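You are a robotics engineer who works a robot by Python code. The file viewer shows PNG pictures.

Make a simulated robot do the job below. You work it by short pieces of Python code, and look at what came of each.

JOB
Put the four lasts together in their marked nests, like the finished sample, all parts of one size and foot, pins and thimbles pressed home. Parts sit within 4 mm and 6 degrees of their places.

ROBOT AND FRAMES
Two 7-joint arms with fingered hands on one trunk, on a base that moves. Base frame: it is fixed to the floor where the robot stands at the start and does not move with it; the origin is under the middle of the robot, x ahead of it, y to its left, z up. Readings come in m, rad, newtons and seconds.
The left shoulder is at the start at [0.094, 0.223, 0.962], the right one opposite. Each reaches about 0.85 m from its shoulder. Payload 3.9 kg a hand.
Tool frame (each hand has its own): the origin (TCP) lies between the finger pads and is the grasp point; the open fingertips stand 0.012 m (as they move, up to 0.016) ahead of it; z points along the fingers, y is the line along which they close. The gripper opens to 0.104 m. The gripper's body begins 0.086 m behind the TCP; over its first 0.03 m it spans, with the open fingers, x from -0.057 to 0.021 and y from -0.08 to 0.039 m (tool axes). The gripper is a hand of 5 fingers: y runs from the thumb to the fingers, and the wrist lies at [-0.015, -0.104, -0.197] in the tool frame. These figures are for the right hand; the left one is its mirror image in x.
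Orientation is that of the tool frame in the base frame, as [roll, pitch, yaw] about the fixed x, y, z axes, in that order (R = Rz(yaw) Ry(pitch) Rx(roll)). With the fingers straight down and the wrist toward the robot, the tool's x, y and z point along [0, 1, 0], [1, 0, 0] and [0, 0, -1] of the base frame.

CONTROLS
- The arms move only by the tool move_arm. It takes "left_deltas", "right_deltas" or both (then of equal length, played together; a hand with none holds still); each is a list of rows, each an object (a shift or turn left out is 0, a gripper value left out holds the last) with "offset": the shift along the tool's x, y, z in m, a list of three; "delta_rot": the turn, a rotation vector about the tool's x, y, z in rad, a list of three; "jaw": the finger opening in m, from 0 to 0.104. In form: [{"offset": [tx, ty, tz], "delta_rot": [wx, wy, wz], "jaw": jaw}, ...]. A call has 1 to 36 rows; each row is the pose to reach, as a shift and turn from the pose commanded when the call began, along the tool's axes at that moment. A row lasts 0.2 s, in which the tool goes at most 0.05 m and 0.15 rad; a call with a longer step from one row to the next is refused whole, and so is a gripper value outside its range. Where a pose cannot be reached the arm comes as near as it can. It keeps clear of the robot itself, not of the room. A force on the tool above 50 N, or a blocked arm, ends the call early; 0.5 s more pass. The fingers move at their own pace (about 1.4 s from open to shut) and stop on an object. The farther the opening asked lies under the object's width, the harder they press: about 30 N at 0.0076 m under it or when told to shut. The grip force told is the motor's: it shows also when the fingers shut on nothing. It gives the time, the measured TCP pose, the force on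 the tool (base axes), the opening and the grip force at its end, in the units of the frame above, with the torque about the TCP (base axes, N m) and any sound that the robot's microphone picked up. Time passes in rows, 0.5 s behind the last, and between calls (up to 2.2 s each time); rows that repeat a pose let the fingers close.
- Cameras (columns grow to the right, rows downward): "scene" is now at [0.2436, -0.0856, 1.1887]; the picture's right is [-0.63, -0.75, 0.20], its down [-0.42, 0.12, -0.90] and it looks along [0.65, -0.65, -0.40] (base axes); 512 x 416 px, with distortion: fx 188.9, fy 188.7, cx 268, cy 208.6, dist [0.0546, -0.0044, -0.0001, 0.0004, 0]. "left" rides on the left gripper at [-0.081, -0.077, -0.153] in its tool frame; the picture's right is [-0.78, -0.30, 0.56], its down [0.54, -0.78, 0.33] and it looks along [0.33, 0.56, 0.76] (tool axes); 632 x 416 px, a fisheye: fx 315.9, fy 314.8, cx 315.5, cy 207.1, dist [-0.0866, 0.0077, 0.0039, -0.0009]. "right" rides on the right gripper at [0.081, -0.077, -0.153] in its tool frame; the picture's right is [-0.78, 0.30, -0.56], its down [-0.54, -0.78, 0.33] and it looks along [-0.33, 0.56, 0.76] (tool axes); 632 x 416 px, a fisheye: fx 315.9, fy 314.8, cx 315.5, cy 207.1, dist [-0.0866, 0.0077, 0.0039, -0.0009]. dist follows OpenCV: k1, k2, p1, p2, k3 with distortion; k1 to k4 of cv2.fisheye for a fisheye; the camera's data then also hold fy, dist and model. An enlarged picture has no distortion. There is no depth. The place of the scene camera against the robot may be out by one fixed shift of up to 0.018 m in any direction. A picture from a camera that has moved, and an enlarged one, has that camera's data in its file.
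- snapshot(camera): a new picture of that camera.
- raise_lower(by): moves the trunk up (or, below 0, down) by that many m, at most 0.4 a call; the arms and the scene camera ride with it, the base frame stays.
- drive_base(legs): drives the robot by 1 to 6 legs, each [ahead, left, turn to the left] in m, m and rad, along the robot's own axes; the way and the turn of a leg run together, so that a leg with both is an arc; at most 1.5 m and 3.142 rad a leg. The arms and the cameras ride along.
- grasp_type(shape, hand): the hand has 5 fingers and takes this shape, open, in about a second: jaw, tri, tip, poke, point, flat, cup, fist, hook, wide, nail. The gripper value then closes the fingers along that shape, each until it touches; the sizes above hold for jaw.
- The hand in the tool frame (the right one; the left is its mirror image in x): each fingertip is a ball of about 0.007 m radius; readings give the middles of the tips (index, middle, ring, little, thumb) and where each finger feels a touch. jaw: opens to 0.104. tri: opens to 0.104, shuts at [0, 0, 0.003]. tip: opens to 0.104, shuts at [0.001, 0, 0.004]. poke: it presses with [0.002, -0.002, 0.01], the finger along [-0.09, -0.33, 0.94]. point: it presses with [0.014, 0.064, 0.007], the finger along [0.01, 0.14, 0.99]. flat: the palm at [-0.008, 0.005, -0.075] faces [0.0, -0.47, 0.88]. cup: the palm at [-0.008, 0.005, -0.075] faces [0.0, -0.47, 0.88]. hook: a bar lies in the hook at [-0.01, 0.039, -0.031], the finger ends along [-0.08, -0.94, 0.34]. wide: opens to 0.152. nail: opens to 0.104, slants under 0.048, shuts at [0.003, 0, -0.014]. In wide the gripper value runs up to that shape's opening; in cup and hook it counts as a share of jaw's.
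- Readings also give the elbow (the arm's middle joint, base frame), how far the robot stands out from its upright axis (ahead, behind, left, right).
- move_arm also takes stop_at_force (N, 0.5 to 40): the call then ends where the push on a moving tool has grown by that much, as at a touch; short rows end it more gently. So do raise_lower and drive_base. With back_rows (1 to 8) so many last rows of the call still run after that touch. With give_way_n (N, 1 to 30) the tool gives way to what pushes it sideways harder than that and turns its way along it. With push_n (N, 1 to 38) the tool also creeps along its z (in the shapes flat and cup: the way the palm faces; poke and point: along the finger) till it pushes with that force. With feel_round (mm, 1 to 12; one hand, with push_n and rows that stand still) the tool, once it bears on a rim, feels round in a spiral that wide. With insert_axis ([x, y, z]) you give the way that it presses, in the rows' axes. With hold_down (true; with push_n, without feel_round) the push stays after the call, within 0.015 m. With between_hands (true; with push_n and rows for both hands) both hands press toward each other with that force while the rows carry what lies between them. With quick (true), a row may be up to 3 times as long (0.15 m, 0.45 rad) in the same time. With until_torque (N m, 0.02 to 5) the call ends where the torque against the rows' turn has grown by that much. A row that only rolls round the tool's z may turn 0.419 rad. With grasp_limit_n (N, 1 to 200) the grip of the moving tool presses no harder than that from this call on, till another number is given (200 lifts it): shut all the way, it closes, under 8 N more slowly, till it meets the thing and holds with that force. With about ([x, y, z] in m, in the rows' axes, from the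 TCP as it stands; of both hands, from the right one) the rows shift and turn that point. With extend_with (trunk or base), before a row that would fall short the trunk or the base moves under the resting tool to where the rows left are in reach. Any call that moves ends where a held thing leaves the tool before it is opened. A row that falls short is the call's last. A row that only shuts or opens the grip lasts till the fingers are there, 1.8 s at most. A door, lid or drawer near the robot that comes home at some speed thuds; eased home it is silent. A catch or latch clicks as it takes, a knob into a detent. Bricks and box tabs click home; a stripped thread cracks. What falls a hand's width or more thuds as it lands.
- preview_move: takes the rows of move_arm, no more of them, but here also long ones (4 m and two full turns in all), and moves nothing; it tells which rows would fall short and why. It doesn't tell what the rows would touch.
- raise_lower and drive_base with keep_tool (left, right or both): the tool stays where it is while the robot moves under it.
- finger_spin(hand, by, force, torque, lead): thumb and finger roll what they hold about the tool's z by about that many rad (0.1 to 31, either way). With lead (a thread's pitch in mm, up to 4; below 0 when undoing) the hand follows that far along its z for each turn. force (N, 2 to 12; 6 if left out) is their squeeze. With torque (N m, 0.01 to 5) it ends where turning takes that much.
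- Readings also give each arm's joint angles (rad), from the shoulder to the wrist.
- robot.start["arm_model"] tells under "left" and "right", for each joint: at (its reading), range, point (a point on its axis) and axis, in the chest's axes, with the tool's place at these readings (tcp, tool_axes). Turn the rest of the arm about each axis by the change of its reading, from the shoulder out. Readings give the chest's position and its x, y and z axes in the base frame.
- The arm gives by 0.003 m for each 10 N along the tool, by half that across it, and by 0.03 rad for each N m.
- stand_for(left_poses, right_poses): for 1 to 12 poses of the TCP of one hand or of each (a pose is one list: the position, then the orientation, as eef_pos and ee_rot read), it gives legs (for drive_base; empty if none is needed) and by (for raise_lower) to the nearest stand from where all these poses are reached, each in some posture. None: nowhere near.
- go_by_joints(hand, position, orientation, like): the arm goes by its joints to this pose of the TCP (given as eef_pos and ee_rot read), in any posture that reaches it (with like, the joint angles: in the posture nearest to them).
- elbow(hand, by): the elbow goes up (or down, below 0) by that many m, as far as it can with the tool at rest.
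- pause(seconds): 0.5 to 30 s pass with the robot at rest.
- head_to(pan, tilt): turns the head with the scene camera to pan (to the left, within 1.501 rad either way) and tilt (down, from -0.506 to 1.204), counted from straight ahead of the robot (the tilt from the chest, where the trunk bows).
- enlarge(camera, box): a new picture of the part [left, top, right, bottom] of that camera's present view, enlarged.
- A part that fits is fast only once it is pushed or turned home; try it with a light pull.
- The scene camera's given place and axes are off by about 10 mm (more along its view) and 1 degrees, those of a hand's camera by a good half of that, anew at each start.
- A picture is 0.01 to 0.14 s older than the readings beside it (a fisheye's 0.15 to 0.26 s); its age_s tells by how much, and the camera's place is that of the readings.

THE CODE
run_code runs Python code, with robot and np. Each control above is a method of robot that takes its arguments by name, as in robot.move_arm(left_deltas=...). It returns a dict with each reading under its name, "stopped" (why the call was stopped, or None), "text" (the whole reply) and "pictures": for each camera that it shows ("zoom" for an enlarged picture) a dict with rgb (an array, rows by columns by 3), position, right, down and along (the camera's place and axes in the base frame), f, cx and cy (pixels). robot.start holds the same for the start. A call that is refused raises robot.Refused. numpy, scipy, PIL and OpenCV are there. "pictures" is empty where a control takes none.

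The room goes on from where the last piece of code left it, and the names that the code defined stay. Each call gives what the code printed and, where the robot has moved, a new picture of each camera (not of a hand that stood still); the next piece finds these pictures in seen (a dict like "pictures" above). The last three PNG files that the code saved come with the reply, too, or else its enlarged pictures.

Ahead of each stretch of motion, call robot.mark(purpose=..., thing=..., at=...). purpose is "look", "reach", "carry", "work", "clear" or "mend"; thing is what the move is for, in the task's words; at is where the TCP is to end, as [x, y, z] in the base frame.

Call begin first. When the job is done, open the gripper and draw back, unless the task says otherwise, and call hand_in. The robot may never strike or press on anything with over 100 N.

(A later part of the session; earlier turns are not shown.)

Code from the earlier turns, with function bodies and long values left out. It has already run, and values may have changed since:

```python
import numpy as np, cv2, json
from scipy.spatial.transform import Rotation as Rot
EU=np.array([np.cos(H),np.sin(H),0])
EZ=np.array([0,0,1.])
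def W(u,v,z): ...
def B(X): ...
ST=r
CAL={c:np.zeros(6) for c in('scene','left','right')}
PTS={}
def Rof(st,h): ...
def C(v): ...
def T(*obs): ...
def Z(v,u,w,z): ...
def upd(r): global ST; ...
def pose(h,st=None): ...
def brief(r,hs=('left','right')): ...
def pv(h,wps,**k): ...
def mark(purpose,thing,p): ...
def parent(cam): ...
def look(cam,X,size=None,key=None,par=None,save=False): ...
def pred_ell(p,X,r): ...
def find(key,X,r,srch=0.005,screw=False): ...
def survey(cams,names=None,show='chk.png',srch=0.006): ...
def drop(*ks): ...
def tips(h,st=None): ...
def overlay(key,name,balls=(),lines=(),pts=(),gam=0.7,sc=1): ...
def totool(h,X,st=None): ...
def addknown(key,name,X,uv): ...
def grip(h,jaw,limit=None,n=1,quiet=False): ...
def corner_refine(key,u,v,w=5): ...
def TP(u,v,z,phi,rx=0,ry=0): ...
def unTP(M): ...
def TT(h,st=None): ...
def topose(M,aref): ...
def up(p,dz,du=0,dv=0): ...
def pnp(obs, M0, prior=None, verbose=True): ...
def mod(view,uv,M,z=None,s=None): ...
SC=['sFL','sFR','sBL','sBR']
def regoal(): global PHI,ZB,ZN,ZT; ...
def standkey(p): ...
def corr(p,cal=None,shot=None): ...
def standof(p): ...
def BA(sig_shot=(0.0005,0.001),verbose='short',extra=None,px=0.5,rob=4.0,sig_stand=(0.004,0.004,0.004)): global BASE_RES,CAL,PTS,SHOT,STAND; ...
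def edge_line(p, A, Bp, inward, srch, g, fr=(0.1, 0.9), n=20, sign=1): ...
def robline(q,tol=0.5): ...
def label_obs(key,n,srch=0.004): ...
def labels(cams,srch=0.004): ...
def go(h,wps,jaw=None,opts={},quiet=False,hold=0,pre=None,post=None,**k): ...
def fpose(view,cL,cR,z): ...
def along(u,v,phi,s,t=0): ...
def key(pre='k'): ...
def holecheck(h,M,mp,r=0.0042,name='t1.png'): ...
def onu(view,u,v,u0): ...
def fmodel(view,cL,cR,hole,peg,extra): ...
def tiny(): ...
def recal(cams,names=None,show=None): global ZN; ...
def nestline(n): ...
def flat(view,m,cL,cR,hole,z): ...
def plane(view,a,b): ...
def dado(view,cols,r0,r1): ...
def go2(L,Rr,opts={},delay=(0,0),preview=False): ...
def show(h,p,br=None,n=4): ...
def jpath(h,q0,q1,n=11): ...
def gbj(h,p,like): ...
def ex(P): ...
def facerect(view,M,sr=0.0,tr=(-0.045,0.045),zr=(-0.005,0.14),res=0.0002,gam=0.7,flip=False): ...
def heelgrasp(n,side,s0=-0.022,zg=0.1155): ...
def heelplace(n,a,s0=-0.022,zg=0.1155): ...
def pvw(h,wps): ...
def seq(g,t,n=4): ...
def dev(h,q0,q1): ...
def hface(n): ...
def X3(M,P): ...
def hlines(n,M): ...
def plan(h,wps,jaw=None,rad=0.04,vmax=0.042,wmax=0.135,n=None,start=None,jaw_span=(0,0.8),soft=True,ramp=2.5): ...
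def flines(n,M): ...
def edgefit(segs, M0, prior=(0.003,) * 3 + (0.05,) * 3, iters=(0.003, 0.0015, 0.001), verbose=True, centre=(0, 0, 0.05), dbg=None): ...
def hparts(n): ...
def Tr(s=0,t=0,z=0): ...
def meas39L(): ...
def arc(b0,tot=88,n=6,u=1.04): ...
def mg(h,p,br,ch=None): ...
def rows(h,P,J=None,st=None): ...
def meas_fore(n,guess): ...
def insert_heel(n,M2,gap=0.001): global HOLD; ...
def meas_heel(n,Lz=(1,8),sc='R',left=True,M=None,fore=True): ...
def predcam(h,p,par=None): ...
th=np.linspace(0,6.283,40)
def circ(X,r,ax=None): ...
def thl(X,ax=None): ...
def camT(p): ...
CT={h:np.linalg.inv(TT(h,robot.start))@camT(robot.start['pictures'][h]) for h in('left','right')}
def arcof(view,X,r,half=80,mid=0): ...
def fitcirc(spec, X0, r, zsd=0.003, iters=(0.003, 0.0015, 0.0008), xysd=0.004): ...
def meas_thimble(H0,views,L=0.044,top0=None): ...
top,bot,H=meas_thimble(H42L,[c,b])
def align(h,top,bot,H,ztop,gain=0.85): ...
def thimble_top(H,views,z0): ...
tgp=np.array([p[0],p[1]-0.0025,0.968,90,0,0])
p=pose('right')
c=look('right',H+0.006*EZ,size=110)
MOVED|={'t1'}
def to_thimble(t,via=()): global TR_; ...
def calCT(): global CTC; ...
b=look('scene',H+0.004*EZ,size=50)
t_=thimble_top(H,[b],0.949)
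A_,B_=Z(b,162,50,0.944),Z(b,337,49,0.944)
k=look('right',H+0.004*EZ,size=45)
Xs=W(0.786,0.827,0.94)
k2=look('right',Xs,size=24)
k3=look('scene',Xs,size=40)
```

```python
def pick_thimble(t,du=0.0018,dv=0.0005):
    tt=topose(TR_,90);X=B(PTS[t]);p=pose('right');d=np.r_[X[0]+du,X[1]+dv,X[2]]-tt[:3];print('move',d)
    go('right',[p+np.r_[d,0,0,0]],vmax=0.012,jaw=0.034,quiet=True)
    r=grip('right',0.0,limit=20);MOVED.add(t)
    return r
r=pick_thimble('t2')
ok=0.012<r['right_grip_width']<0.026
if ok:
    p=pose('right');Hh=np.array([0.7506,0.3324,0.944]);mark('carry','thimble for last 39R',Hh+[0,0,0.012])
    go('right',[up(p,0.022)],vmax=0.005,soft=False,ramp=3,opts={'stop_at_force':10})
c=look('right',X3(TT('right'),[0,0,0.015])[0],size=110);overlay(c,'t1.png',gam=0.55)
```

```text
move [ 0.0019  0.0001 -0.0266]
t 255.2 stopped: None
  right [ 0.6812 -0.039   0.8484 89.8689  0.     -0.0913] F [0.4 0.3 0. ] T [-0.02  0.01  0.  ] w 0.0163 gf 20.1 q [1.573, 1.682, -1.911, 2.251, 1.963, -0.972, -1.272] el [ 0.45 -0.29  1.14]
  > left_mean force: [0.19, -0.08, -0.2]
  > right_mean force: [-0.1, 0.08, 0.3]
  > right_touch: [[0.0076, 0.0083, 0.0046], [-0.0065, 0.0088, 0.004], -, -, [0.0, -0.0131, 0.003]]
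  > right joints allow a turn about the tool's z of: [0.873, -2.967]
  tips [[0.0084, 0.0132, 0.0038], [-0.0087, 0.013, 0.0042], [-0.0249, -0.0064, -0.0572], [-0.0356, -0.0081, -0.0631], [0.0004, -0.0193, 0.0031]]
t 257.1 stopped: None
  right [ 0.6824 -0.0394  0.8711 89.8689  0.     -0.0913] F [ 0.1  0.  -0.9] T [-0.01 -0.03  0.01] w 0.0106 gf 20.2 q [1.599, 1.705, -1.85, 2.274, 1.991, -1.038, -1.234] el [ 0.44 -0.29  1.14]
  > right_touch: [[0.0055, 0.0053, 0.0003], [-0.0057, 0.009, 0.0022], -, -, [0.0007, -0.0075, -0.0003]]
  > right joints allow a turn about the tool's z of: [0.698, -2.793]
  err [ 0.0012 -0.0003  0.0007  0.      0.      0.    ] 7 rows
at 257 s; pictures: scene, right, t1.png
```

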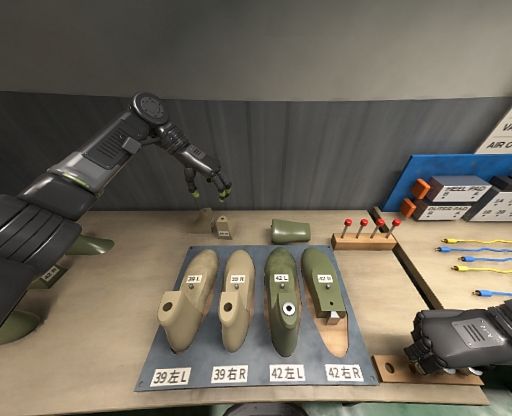

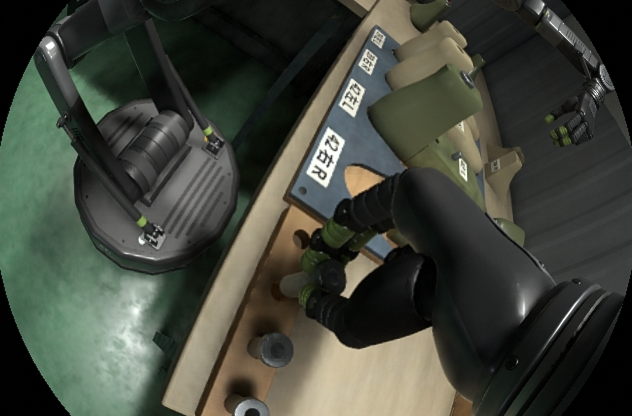

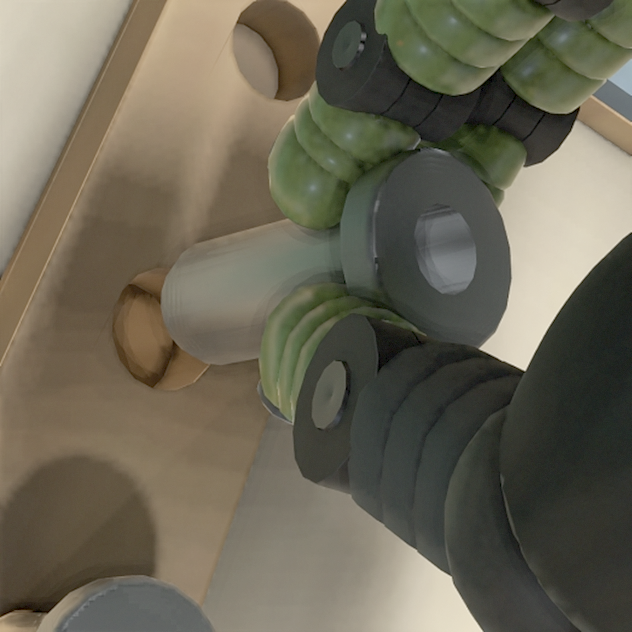

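```python
def hover_thimble(Hh,z=0.998,dx=-0.0015,via=()):
    p=pose('right')
    go('right',[(p[0]+0.01,p[1]+0.02,0.96,90,0,0),(0.72,0.13,1.012,90,0,0)]+list(via)+[(Hh[0]+dx,Hh[1]-0.04,1.012,90,0,0),(Hh[0]+dx,Hh[1],z,90,0,0)],vmax=0.032,ramp=4,hold=1)
    recal(['scene','right','left'],names=SC+[n for n in['t2','t3','t4','b39R','b39L'] if n not in MOVED])
    X=X3(TT('right'),[0,0,0.025])[0]
    return look('right',X,size=130),look('scene',X,size=60),look('left',W(*Hh)+0.01*EZ,size=60)
c,b,a=hover_thimble(Hh)
for k,nm in((c,'t1.png'),(b,'t2.png'),(a,'t3.png')):
    if k:overlay(k,nm,gam=0.55,lines=[circ(W(*Hh),0.0083),circ(X3(TT('right'),[-0.0015,0,-0.010])[0],0.0047)])
```

```text
t 262.3 stopped: None
  right [ 0.745   0.3321  0.9965 90.3273 -0.0573  0.1485] F [-0.8  0.5 -0.2] T [ 0.03 -0.03  0.02] w 0.0098 gf 20.4 q [1.873, 0.401, -1.655, 2.105, 1.693, -0.827, 0.124] el [ 0.77 -0.07  1.22]
  > right_touch: [[0.0037, 0.0062, 0.0012], [-0.0076, 0.0105, 0.003], -, -, [-0.0006, -0.0051, 0.0011]]
  > right joints allow a turn about the tool's z of: [2.793, -3.142]
  err [-0.0041 -0.0003 -0.0015  0.3273 -0.0573  0.1485] 20 rows
GOAL {'39L': array([0.7828, 0.447 ]), '39R': array([0.7813, 0.3312]), '42L': array([0.7755, 0.2179]), '42R': array([0.7745, 0.1021])} PHI -0.55 dz 0.0017 scale 0.9982301297593505
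28 obs; shots [array([-0. ,  0.1,  0.2, -0.1, -0.2,  0. ]), array([ 2.7, -0.7, -0.1,  3.8,  3.7,  0.9]), array([ 0.2,  0. ,  0.1,  1.2, -0.7,  0.9])]
at 262 s; pictures: scene, right, t1.png, t2.png, t3.png
```

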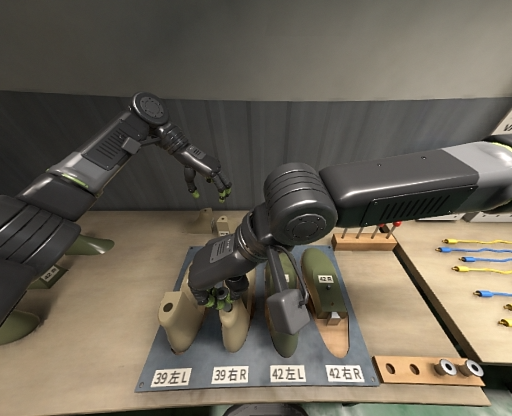

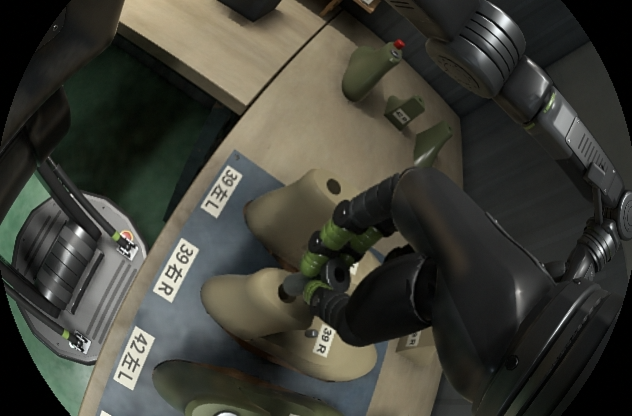

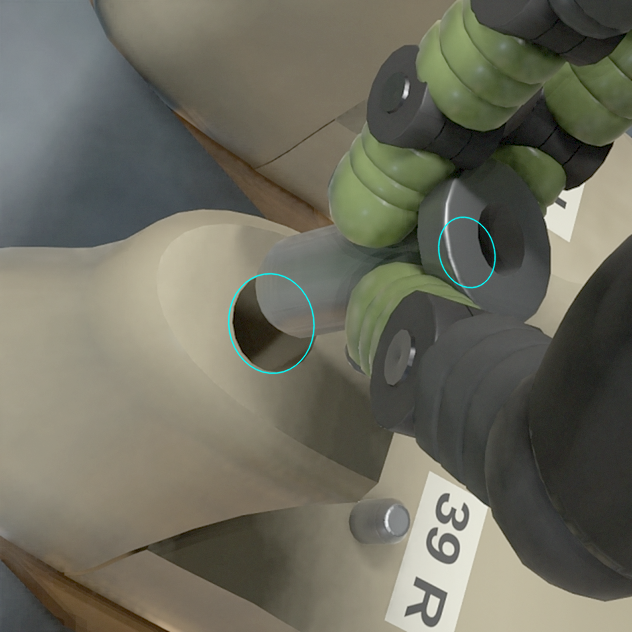

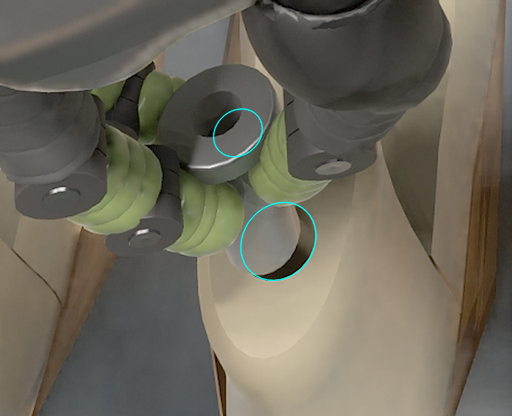

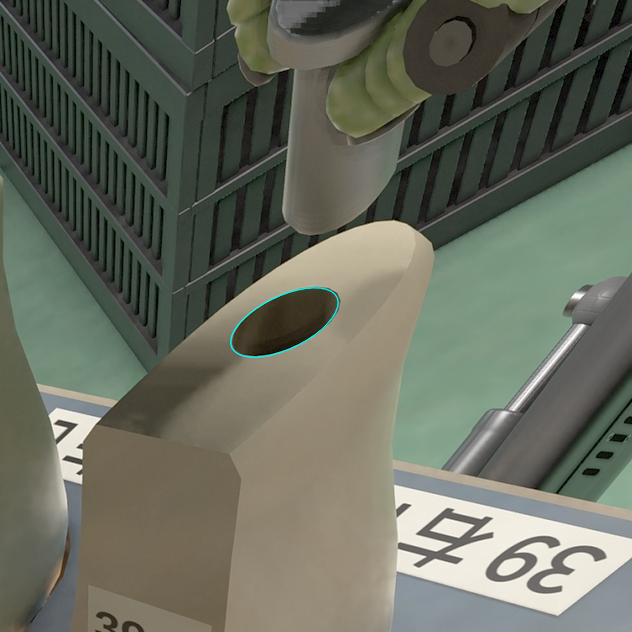

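```python
def axM(top,ax):
    ax=ax/np.linalg.norm(ax);M=np.eye(4);w=np.cross(EZ,ax);n=np.linalg.norm(w);M[:3,:3]=Rot.from_rotvec(w/max(n,1e-9)*np.arcsin(n)).as_matrix();M[:3,3]=top;return M
def marc(view,M,z,r,half,mid=0):
    d=X3(np.linalg.inv(M),C(view)['position'])[0];t=np.arctan2(d[1],d[0])+np.radians(mid+np.linspace(-half,half,25));return np.stack([r*np.cos(t),r*np.sin(t),z+0*t],1)
def msil(view,M,r,z0,z1,sg):
    d=X3(np.linalg.inv(M),C(view)['position'])[0];t=np.arctan2(d[1],d[0])+sg*np.arccos(r/np.hypot(d[0],d[1]));return np.array([[r*np.cos(t),r*np.sin(t),z] for z in(z0,z1)])
def mcirc(M,z,r): return X3(M,np.stack([r*np.cos(th),r*np.sin(th),z+0*th],1))
top,e=T((c,496,237),(b,218,113));bot,e2=T((c,298,285),(b,263,240),(a,338,195));print(top,e,bot,e2,np.linalg.norm(top-bot))
top,bot=W(*top),W(*bot)
def fit_thimble(top,bot,c,b,a=None,L=0.0425):
    M=axM(top,top-bot)
    for it in range(2):
        segs=[]
        for v in(c,b):segs+=[(v,marc(v,M,0,0.0047,179)),(v,marc(v,M,-L,0.008,70))]
        segs+=[(c,msil(c,M,0.008,-0.03,-L,s)) for s in(1,-1)]
        if a:segs+=[(a,msil(a,M,0.008,-0.026,-L,s)) for s in(1,-1)]+[(a,marc(a,M,-L,0.008,85))]
        M=edgefit(segs,M,prior=(0.002,0.002,0.002,0.06,0.06,1e-4),iters=(0.002,0.001,0.0007) if it==0 else(0.0008,),centre=(0,0,-0.02),verbose=it==1)
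    return M
def show_th(M,H,views,L=0.0425):
    for i,v in enumerate(views):
        if v:overlay(v,'t%d.png'%(i+1),gam=0.6,lines=[mcirc(M,0,0.0047),mcirc(M,0,0.0115),mcirc(M,-L,0.008),circ(H,0.0083)]+[X3(M,msil(v,M,0.008,-0.006,-L,s)) for s in(1,-1)])
Mt=fit_thimble(top,bot,c,b,a);H=fitcirc([(c,70,0),(b,60,0),(a,179,0)],W(*Hh),0.0083,zsd=0.001,iters=(0.0015,0.0008))
top,bot=Mt[:3,3],X3(Mt,[0,0,-0.0425])[0];print(B(top),B(bot),B(H),B(Mt[:3,2]));show_th(Mt,H,[c,b,a])
```

```text
[0.7507 0.3367 1.0058] [0. 0.] [0.7437 0.3331 0.9626] [0.7 0.7 0.7] 0.04388670187127199
fit [ 0.7516  0.3373  1.0047 47.4799  4.6509 12.2594] sd [0.0002 0.0001 0.0002 0.0062 0.0094 0.0001]
   res [('v608', 19, 0.11), ('v608', 10, -0.0), ('v609', 19, -0.24), ('v609', 12, -0.07), ('v608', 8, 0.58), ('v608', 8, 0.73), ('v610', 9, 0.04), ('v610', 10, 0.09), ('v610', 15, -0.02)]
[0.7516 0.3373 1.0047] [0.743  0.333  0.9633] [0.7507 0.3328 0.9443] [0.2028 0.1012 0.974 ]
at 262 s; pictures: t1.png, t2.png, t3.png
```

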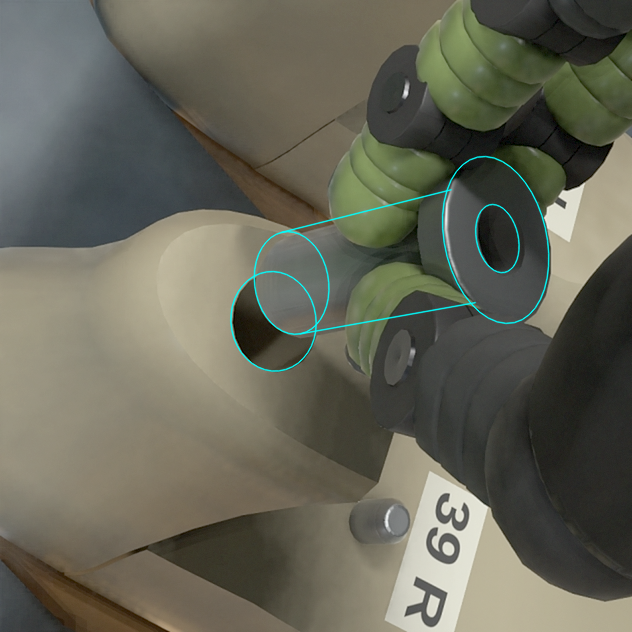

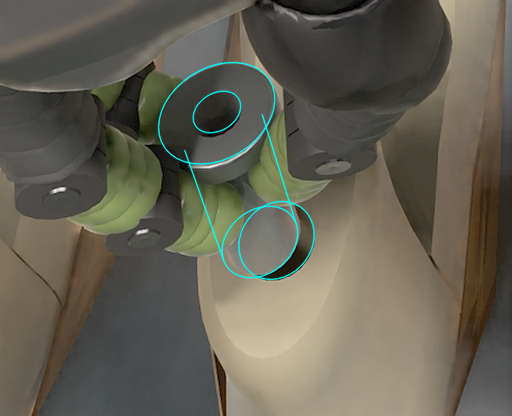

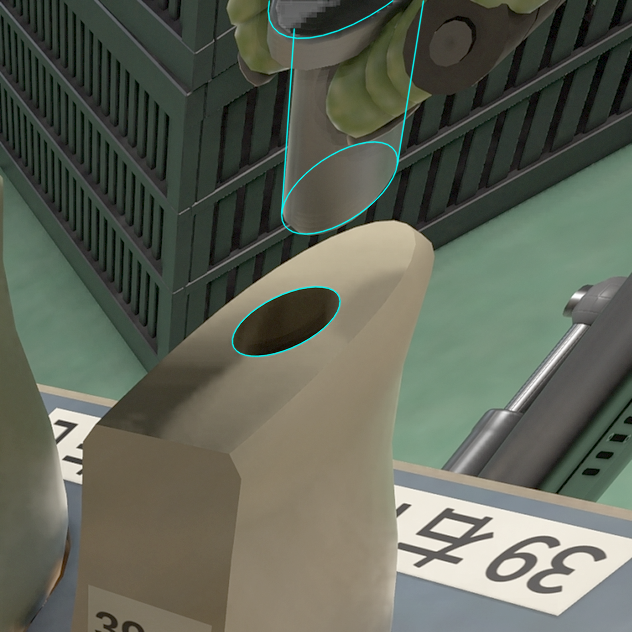

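```python
tg=align('right',top,bot,H,0.9443+0.0425+0.008,gain=1.0);print(tg)
HT=np.linalg.inv(TT('right'))@Mt
if pvw('right',[tg,up(tg,-0.035)]):
    go('right',[tg],vmax=0.006,wmax=0.07,hold=1)
    recal(['scene','right','left'],names=SC+['b39R','b39L'])
    Mt=TT('right')@HT;X=X3(Mt,[0,0,-0.03])[0];c,b,a=look('right',X,size=130),look('scene',X,size=60),look('left',H+0.01*EZ,size=60)
    Mt=fit_thimble(Mt[:3,3],X3(Mt,[0,0,-0.0425])[0],c,b,a);H=fitcirc([(c,60,0),(b,60,0),(a,179,0)],H,0.0083,zsd=0.001,iters=(0.0012,0.0008))
    top,bot=Mt[:3,3],X3(Mt,[0,0,-0.0425])[0];print(B(top),B(bot),B(H),B(Mt[:3,2]));show_th(Mt,H,[c,b,a])
```

```text
[  0.7461   0.3286   0.9849  89.7289 -11.6897  -5.6638]
every row is in reach
t 264.3 stopped: None
  right [  0.7485   0.329    0.9851  89.4678 -11.5737  -5.4198] F [ 0.6 -0.7 -1. ] T [ 0.01  0.02 -0.02] w 0.0082 gf 15.6 q [1.885, 0.457, -1.721, 2.276, 1.278, -0.73, 0.363] el [ 0.76 -0.09  1.22]
  > right_touch: [[0.0047, 0.0048, 0.0028], [-0.0039, 0.0073, 0.0027], -, -, [-0.0004, -0.0098, 0.001]]
  > right joints allow a turn about the tool's z of: [2.269, -3.491]
  err [ 0.0025  0.0004  0.0002 -0.2611  0.1159  0.244 ] 9 rows
GOAL {'39L': array([0.7827, 0.4471]), '39R': array([0.7813, 0.3312]), '42L': array([0.7755, 0.2179]), '42R': array([0.7744, 0.1021])} PHI -0.55 dz 0.0017 scale 0.9982373911919422
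26 obs; shots [array([ 0.1,  0.1,  0.2,  0.2, -0.1,  0. ]), array([-0.2, -0.6, -0.8, -1.3,  1.2,  1.1]), array([ 0. , -0.2,  0.2,  1.2, -0.6,  1. ])]
fit [ 0.7517  0.3332  0.9951 46.9383 -3.234   1.8618] sd [0.0002 0.0001 0.0002 0.007  0.0123 0.0001]
   res [('v632', 14, -0.1), ('v632', 11, -0.17), ('v633', 6, -0.34), ('v633', 9, -0.08), ('v632', 7, -0.11), ('v632', 8, 0.08), ('v634', 10, 0.01), ('v634', 10, 0.03), ('v634', 15, -0.07)]
[0.7517 0.3332 0.9951] [0.7526 0.3305 0.9526] [0.7506 0.3328 0.9444] [-0.0191  0.0622  0.9979]
at 264 s; pictures: scene, right, t1.png, t2.png, t3.png
```

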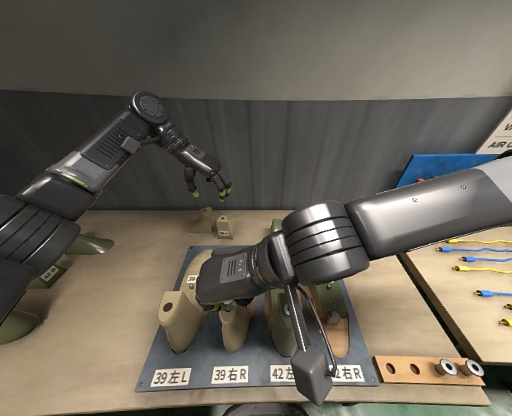

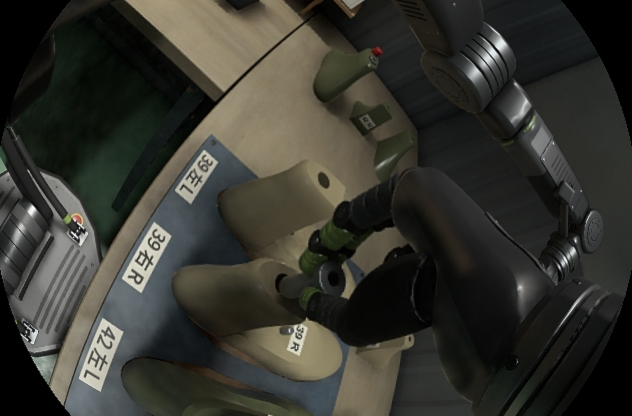

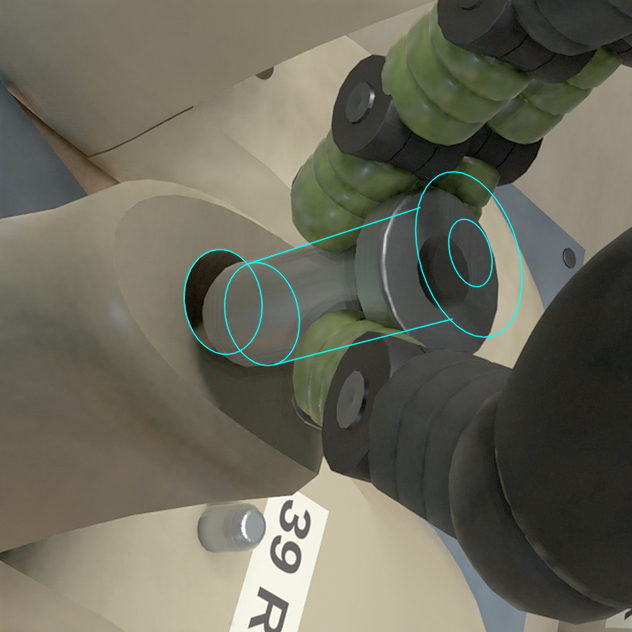

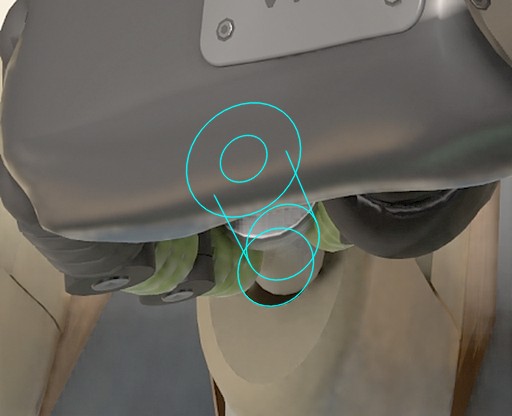

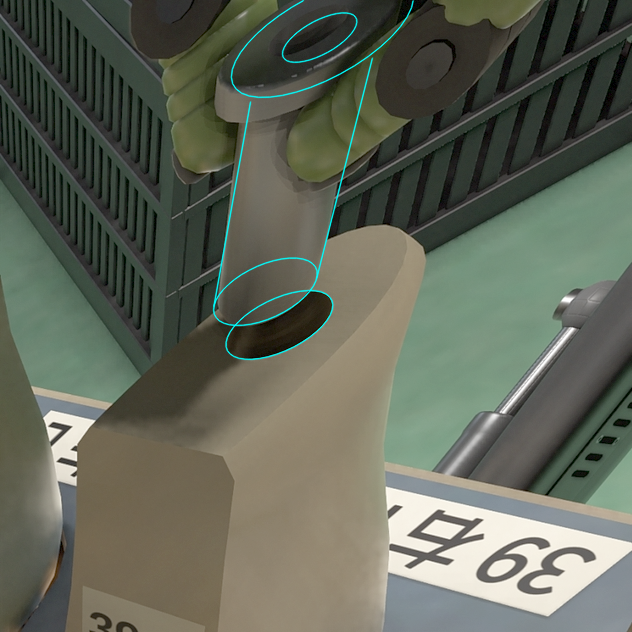

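```python
def fit_thimble(top,bot,c,b,a=None,L=0.0425,btop=True,atop=False):
    M=axM(top,top-bot)
    for it in range(2):
        segs=[(c,marc(c,M,0,0.0047,179)),(c,marc(c,M,-L,0.008,70)),(c,marc(c,M,-0.0003,0.0113,50))]
        if b:segs+=[(b,marc(b,M,-L,0.008,70))]+([(b,marc(b,M,0,0.0047,179))] if btop else [])
        segs+=[(c,msil(c,M,0.008,-0.03,-L,s)) for s in(1,-1)]
        if a:segs+=[(a,msil(a,M,0.008,-0.026,-L,s)) for s in(1,-1)]+[(a,marc(a,M,-L,0.008,85))]+([(a,marc(a,M,0,0.0047,179))] if atop else [])
        M=edgefit(segs,M,prior=(0.002,0.002,0.002,0.06,0.06,1e-4),iters=(0.002,0.001,0.0007) if it==0 else(0.0008,),centre=(0,0,-0.02),verbose=it==1)
    return M
top,e=T((c,443,269),(a,305,52));bot,e2=T((c,242,314),(b,286,258),(a,268,291));print(top,e,bot,e2,np.linalg.norm(top-bot))
Mt=fit_thimble(W(*top),W(*bot),c,b,a,btop=False)
top,bot=Mt[:3,3],X3(Mt,[0,0,-0.0425])[0];print(B(top),B(bot),B(H),B(Mt[:3,2]));show_th(Mt,H,[c,b,a])
```

```text
[0.7504 0.3302 0.992 ] [0.1 0.1] [0.7501 0.3295 0.9506] [0.2 0.3 0.1] 0.04143545012622124
fit [ 0.7492  0.3289  0.993  47.0254 -0.7351 -1.8497] sd [0.0002 0.0001 0.0002 0.0063 0.0061 0.0001]
   res [('v632', 19, -0.25), ('v632', 12, 0.22), ('v632', 12, -0.01), ('v633', 12, -0.13), ('v632', 8, -0.02), ('v632', 8, 0.15), ('v634', 10, 0.05), ('v634', 10, -0.01), ('v634', 15, -0.01)]
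[0.7492 0.3289 0.993 ] [0.7505 0.3295 0.9505] [0.7506 0.3328 0.9444] [-0.0314 -0.0149  0.9994]
at 264 s; pictures: t1.png, t2.png, t3.png
```

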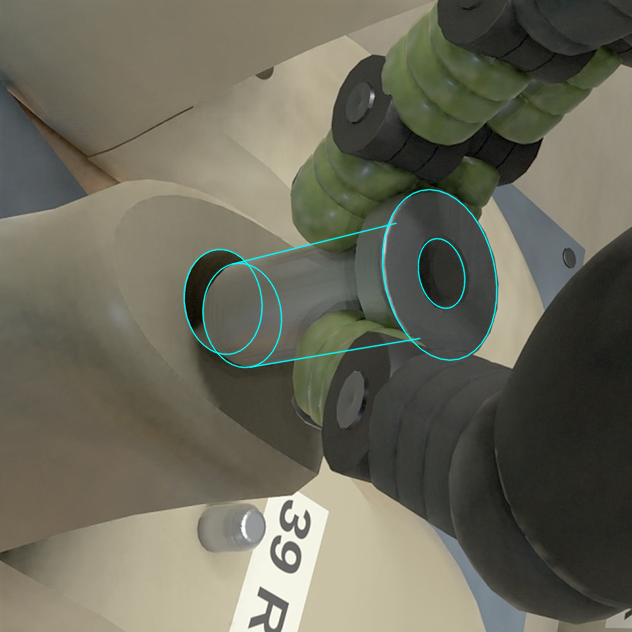

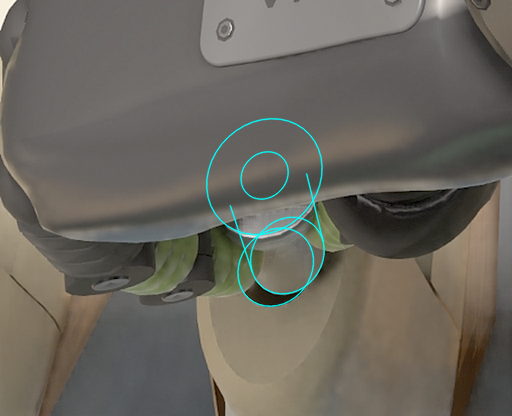

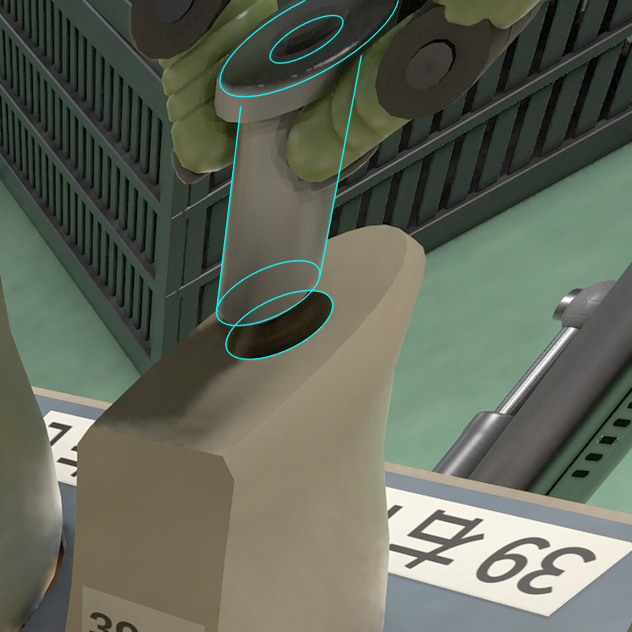

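```python
tg=align('right',top,bot,H,0.9655,gain=0.8);print(tg-pose('right'))
mark('work','thimble into heel 39R',tg)
r=go('right',[up(tg,0.0262),tg],vmax=0.0035,wmax=0.02,rad=0.0005,soft=False,ramp=1.5,opts={'stop_at_force':6})
c=look('right',H+0.01*EZ,size=130);a=look('left',H+0.01*EZ,size=60)
overlay(c,'t1.png',gam=0.55);overlay(a,'t2.png',gam=0.6)
```

```text
[ 0.0009  0.0037 -0.0275  0.133   1.4331  0.7058]
t 266.1 stopped: stopped in row 6 (right hand): the force on the tool changed by as much as was asked; the commanded pose now lies on the row's line, as far along as the tool got
  right [  0.749    0.3324   0.9778  89.4678 -10.5424  -5.1333] F [ 0.9 -0.8  1.3] T [-0.03 -0.02  0.01] w 0.0046 gf 20.1 q [1.868, 0.44, -1.728, 2.25, 1.288, -0.728, 0.351] el [ 0.77 -0.08  1.22]
  > right_touch: [[0.0048, 0.0022, 0.0044], [-0.0081, 0.0039, 0.0014], -, -, [0.0018, -0.0082, 0.0029]]
  > right joints allow a turn about the tool's z of: [2.269, -3.491]
  > stopped in row 6 (right hand): the force on the tool changed by as much as was asked; the commanded pose now lies on the row's line, as far along as the tool got
  err [-0.0005 -0.0003  0.0202 -0.133  -0.4018 -0.4194] 11 rows
at 266 s; pictures: scene, right, t1.png, t2.png
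```

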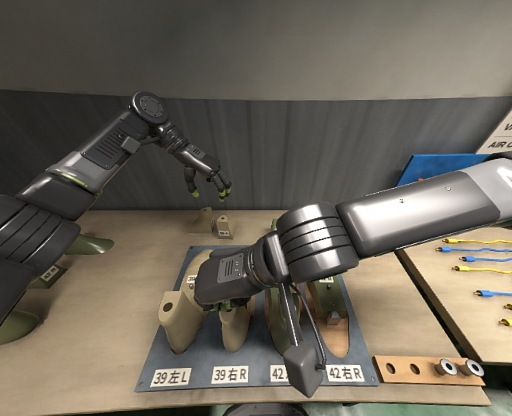

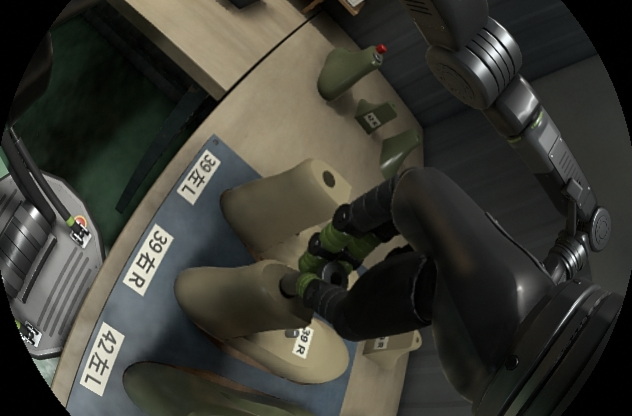

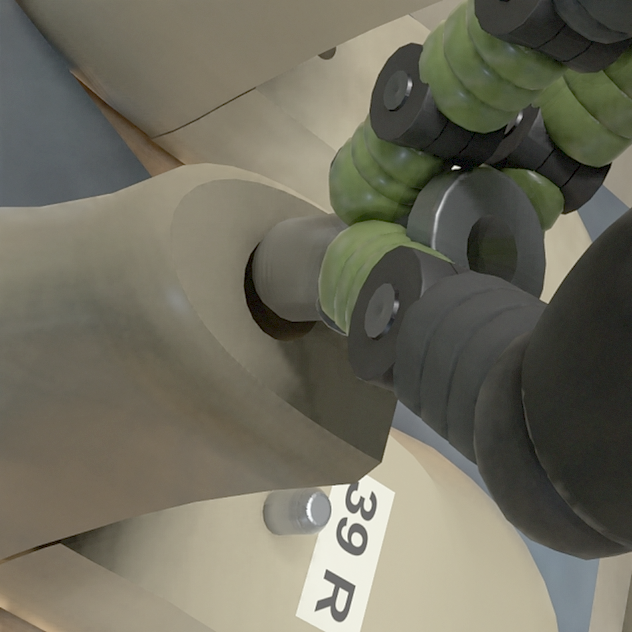

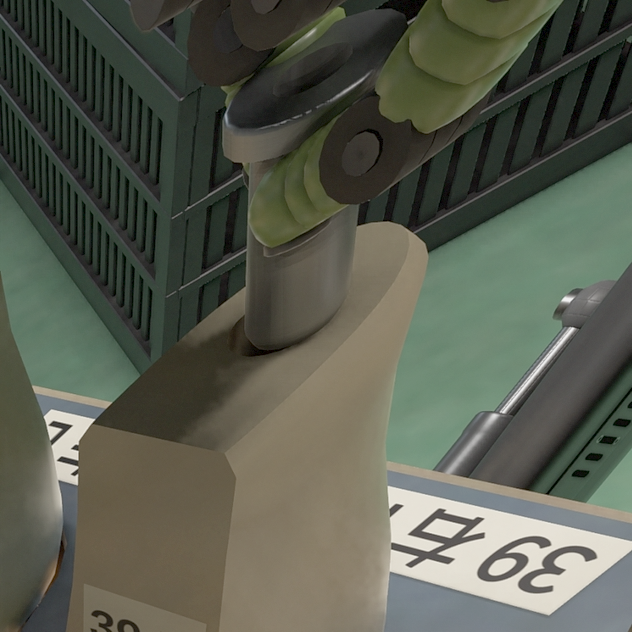

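```python
recal(['scene','right','left'],names=SC+['b39R','b39L'])
c=look('right',H+0.01*EZ,size=130);a=look('left',H+0.01*EZ,size=60)
top,e=T((c,492,246),(a,315,73));bot,e2=T((c,292,268),(a,297,318));print(top,e,bot,e2,np.linalg.norm(top-bot))
Mt=fit_thimble(W(*top),W(*bot),c,None,a,btop=False)
H=fitcirc([(c,50,20),(a,40,-30)],H,0.0083,zsd=0.0003,xysd=0.0007,iters=(0.001,0.0007))
top,bot=Mt[:3,3],X3(Mt,[0,0,-0.0425])[0];print(B(top),B(bot),B(H),B(Mt[:3,2]));show_th(Mt,H,[c,a])
print(np.array(ST['right_fingertips']));print((np.linalg.inv(TT('right'))@Mt).round(4))
```

```text
GOAL {'39L': array([0.7827, 0.4471]), '39R': array([0.7812, 0.3312]), '42L': array([0.7755, 0.2179]), '42R': array([0.7744, 0.1021])} PHI -0.55 dz 0.0018 scale 0.9982688889388651
26 obs; shots [array([ 0.1,  0. ,  0.2,  0.1, -0.2, -0. ]), array([-1. , -0.6, -0. , -2.9, -3.2,  0.7]), array([ 0.1, -0.3, -0.2,  1.4, -0.7,  1. ])]
[0.7502 0.3327 0.9884] [0.4 0.4] [0.7498 0.3363 0.9453] [0.3 0.3] 0.04332880375015283
fit [ 0.751   0.3325  0.9875 46.9435  3.6134 -2.4457] sd [0.0002 0.0001 0.0002 0.0069 0.0089 0.0001]
   res [('v658', 18, -0.13), ('v658', 12, -0.01), ('v658', 9, 0.01), ('v658', 8, -0.08), ('v658', 8, 0.04), ('v659', 10, -0.01), ('v659', 10, 0.07), ('v659', 13, 0.02)]
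[0.751  0.3325 0.9875] [0.7502 0.3357 0.9451] [0.7503 0.3328 0.9444] [ 0.017  -0.0741  0.9971]
[[ 0.0085  0.0047  0.0027]
 [-0.0108  0.0063  0.003 ]
 [-0.0237 -0.004  -0.0655]
 [-0.0368 -0.0053 -0.0695]
 [ 0.0054 -0.0069  0.0008]]
[[-0.6717  0.7134 -0.1998 -0.0037]
 [ 0.7261  0.6875  0.0137  0.001 ]
 [ 0.1472 -0.1358 -0.9797 -0.0091]
 [ 0.      0.      0.      1.    ]]
at 266 s; pictures: t1.png, t2.png
```

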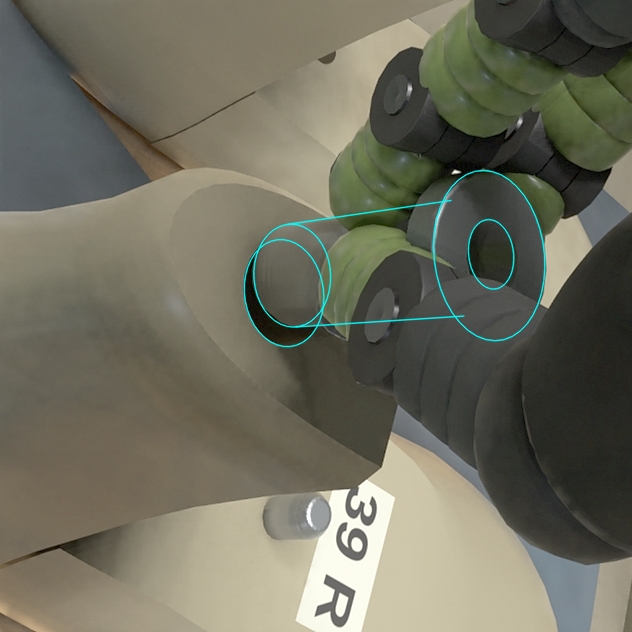

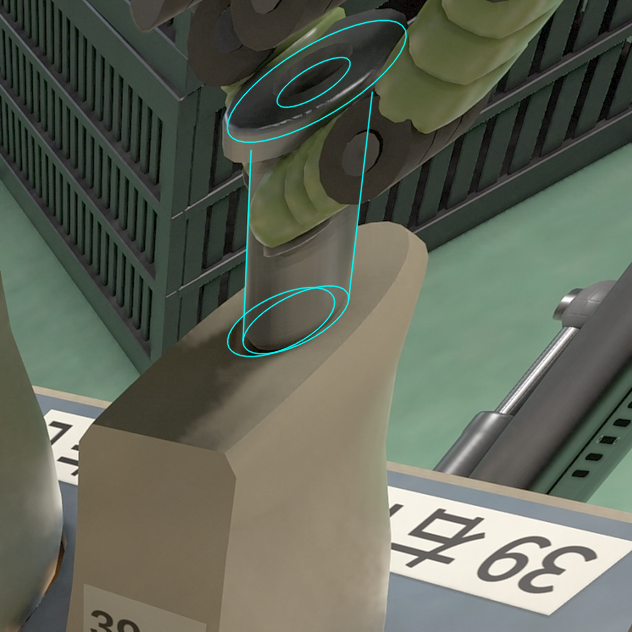

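```python
tg=align('right',top,bot,H,0.9875+0.001,gain=0.8);p=pose('right');print(tg-p)
mark('mend','thimble into heel 39R',up(tg,-0.022))
P=[(p+up(tg,0.001))/2,up(tg,0.0005),tg,up(tg,-0.002),up(tg,-0.005),up(tg,-0.009),up(tg,-0.013),up(tg,-0.017),up(tg,-0.02)]
r=upd(robot.move_arm(right_deltas=rows('right',P),stop_at_force=5,grasp_limit_n=9));brief(r,('right',))
print(np.array(ST['right_fingertips']))
c=look('right',H+0.01*EZ,size=130);a=look('left',H+0.01*EZ,size=60)
overlay(c,'t1.png',gam=0.55);overlay(a,'t2.png',gam=0.6)
```

```text
[-0.0004 -0.001   0.001   0.6564 -0.7904  3.4586]
t 267.9 stopped: stopped in row 6 (right hand): the force on the tool changed by as much as was asked; the commanded pose now lies on the row's line, as far along as the tool got
  right [  0.7482   0.3326   0.9785  90.7283 -10.8289  -1.6382] F [0.5 0.4 1.6] T [0.02 0.01 0.02] w 0.0063 gf 9.7 q [1.897, 0.401, -1.728, 2.231, 1.344, -0.771, 0.325] el [ 0.77 -0.08  1.23]
  > right_touch: [[0.0047, 0.0026, 0.0043], [-0.0056, 0.0046, 0.0025], -, -, [0.0033, -0.008, 0.0016]]
  > right joints allow a turn about the tool's z of: [2.269, -3.491]
  > stopped in row 6 (right hand): the force on the tool changed by as much as was asked; the commanded pose now lies on the row's line, as far along as the tool got
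[[ 0.0087  0.007   0.0036]
 [-0.0084  0.0082  0.004 ]
 [-0.0237 -0.004  -0.0655]
 [-0.0368 -0.0053 -0.0695]
 [ 0.0051 -0.0088  0.0014]]
at 268 s; pictures: scene, right, t1.png, t2.png
```

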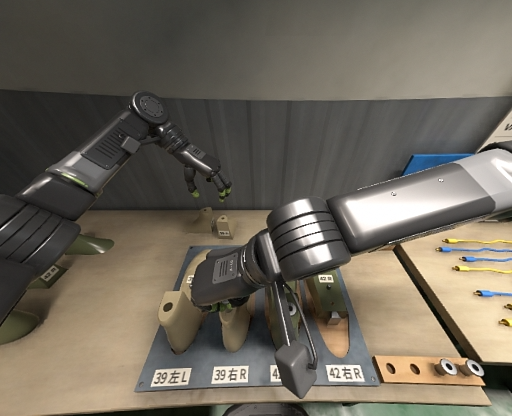

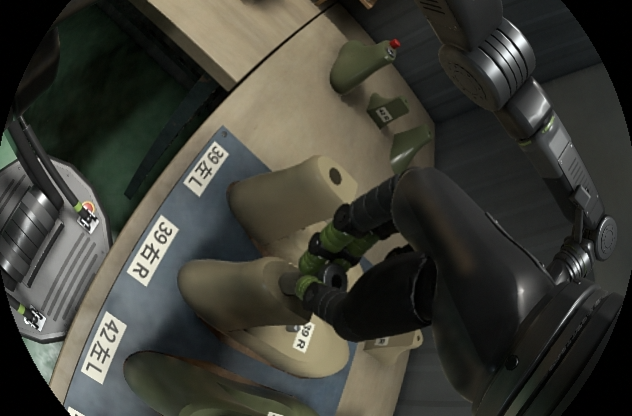

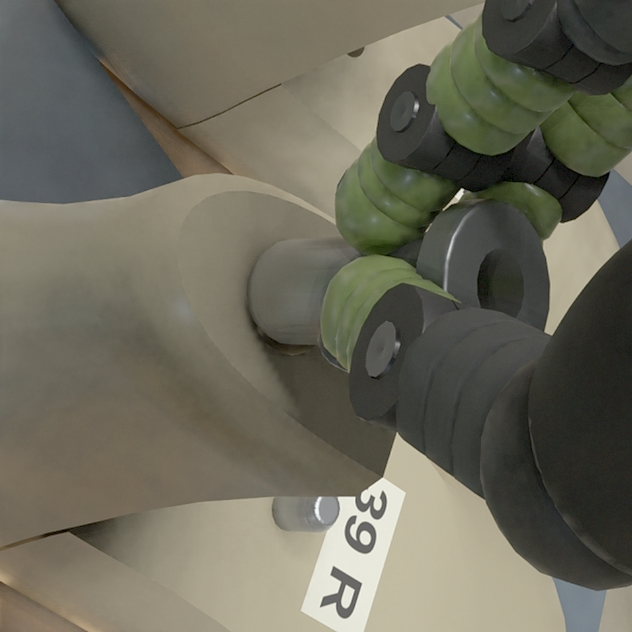

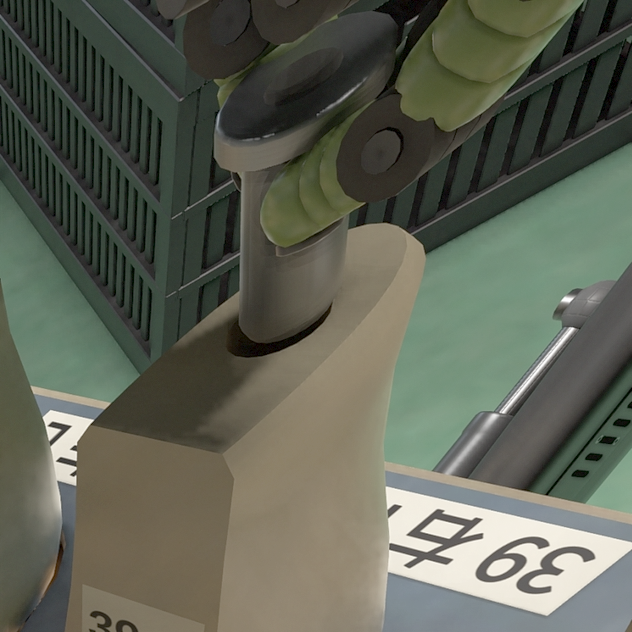

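```python
recal(['scene','right','left'],names=SC+['b39R','b39L'])
c=look('right',H+0.01*EZ,size=130);a=look('left',H+0.01*EZ,size=60)
top,e=T((c,500,281),(a,305,76));bot,e2=T((c,287,292),(a,288,310));print(top,e,bot,e2,np.linalg.norm(top-bot))
Mt=fit_thimble(W(*top),W(*bot),c,None,a,btop=False,atop=True)
H2=fitcirc([(a,50,-10)],H,0.0083,zsd=0.0002,xysd=0.0007,iters=(0.001,0.0007));print(B(H2))
top,bot=Mt[:3,3],X3(Mt,[0,0,-0.0425])[0];print(B(top),B(bot),B(H),B(Mt[:3,2]));show_th(Mt,H,[c,a])
print((np.linalg.inv(TT('right'))@Mt).round(4))
```

```text
GOAL {'39L': array([0.7828, 0.4471]), '39R': array([0.7813, 0.3312]), '42L': array([0.7755, 0.2179]), '42R': array([0.7744, 0.1021])} PHI -0.55 dz 0.0018 scale 0.998236553014424
26 obs; shots [array([ 0.4,  0.4,  0.1, -0.8,  0.3,  0.2]), array([ 0.2,  0.8, -0.2,  0.3, -0.4,  0.6]), array([-0.1, -0.1, -0. ,  1. , -0.7,  0.9])]
[0.7518 0.3314 0.9891] [0.6 0.6] [0.7491 0.3326 0.9457] [0.8 0.8] 0.04352600995504346
fit [ 0.7513  0.3316  0.9886 47.078   4.2748  1.8224] sd [0.0002 0.0001 0.0002 0.0059 0.0073 0.0001]
   res [('v683', 19, -0.16), ('v683', 12, -0.05), ('v683', 11, 0.0), ('v683', 8, -0.09), ('v683', 8, 0.12), ('v684', 10, -0.12), ('v684', 10, 0.05), ('v684', 15, -0.27), ('v684', 19, -0.2)]
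[0.7503 0.3327 0.9444]
[0.7513 0.3316 0.9886] [0.748  0.3327 0.9463] [0.7503 0.3328 0.9444] [ 0.0762 -0.0275  0.9967]
[[-0.6716  0.6931 -0.2617 -0.0049]
 [ 0.7183  0.6957 -0.0009 -0.0008]
 [ 0.1815 -0.1886 -0.9651 -0.0094]
 [ 0.      0.      0.      1.    ]]
at 268 s; pictures: t1.png, t2.png
```

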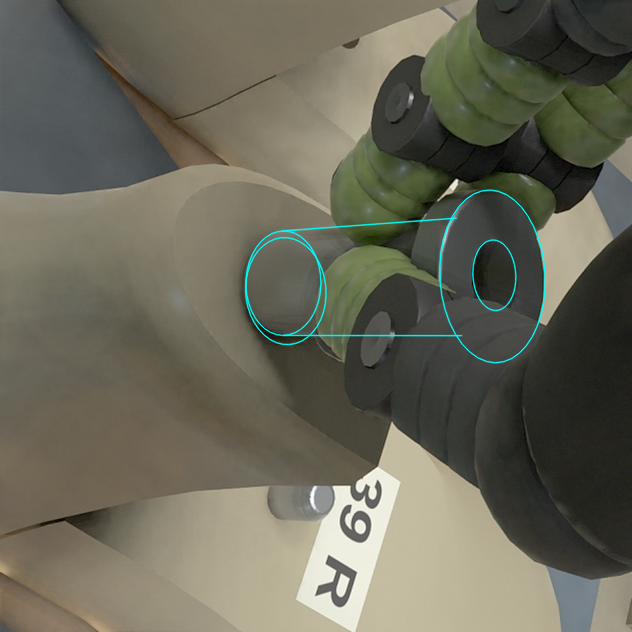

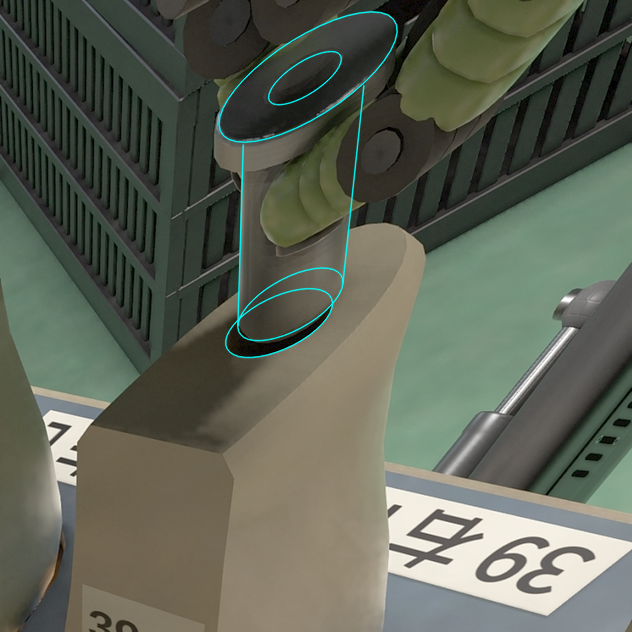

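```python
p=pose('right');t0=align('right',top,bot,H+0.0003*EU,top[2]+0.0005,gain=0.3);t1=align('right',top,bot,H,top[2],gain=0.9);print(t0-p,t1-p)
P=[(p+up(t0,0.0008))/2,t0,t0,up(0.7*t0+0.3*t1,-0.002),up(0.4*t0+0.6*t1,-0.005),up(t1,-0.008),up(t1,-0.012),up(t1,-0.016),up(t1,-0.02)]
r=upd(robot.move_arm(right_deltas=rows('right',P),stop_at_force=5));brief(r,('right',))
print(np.array(ST['right_fingertips']))
c=look('right',H+0.01*EZ,size=130);a=look('left',H+0.01*EZ,size=60)
overlay(c,'t1.png',gam=0.55);overlay(a,'t2.png',gam=0.6)
```

```text
[ 0.0018  0.0003  0.0004  0.0997 -1.3029  0.5011] [ 0.0001  0.0009 -0.0002  0.3362 -3.9059  1.5187]
t 270.0 stopped: None
  right [  0.7481   0.3345   0.9589  90.9575 -14.8396  -0.1485] F [0.3 1.2 3.7] T [ 0.04  0.04 -0.01] w 0.0057 gf 8.8 q [1.869, 0.365, -1.759, 2.262, 1.171, -0.817, 0.424] el [ 0.77 -0.06  1.22]
  > right_touch: [[0.0106, 0.0053, 0.0082], [-0.0055, 0.0053, 0.0032], -, -, [0.0036, -0.0075, 0.0008]]
  > right joints allow a turn about the tool's z of: [2.269, -3.491]
[[ 0.0095  0.0067  0.0042]
 [-0.0084  0.0082  0.004 ]
 [-0.0237 -0.004  -0.0655]
 [-0.0368 -0.0053 -0.0695]
 [ 0.0059 -0.0088  0.0019]]
at 270 s; pictures: scene, right, t1.png, t2.png
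```

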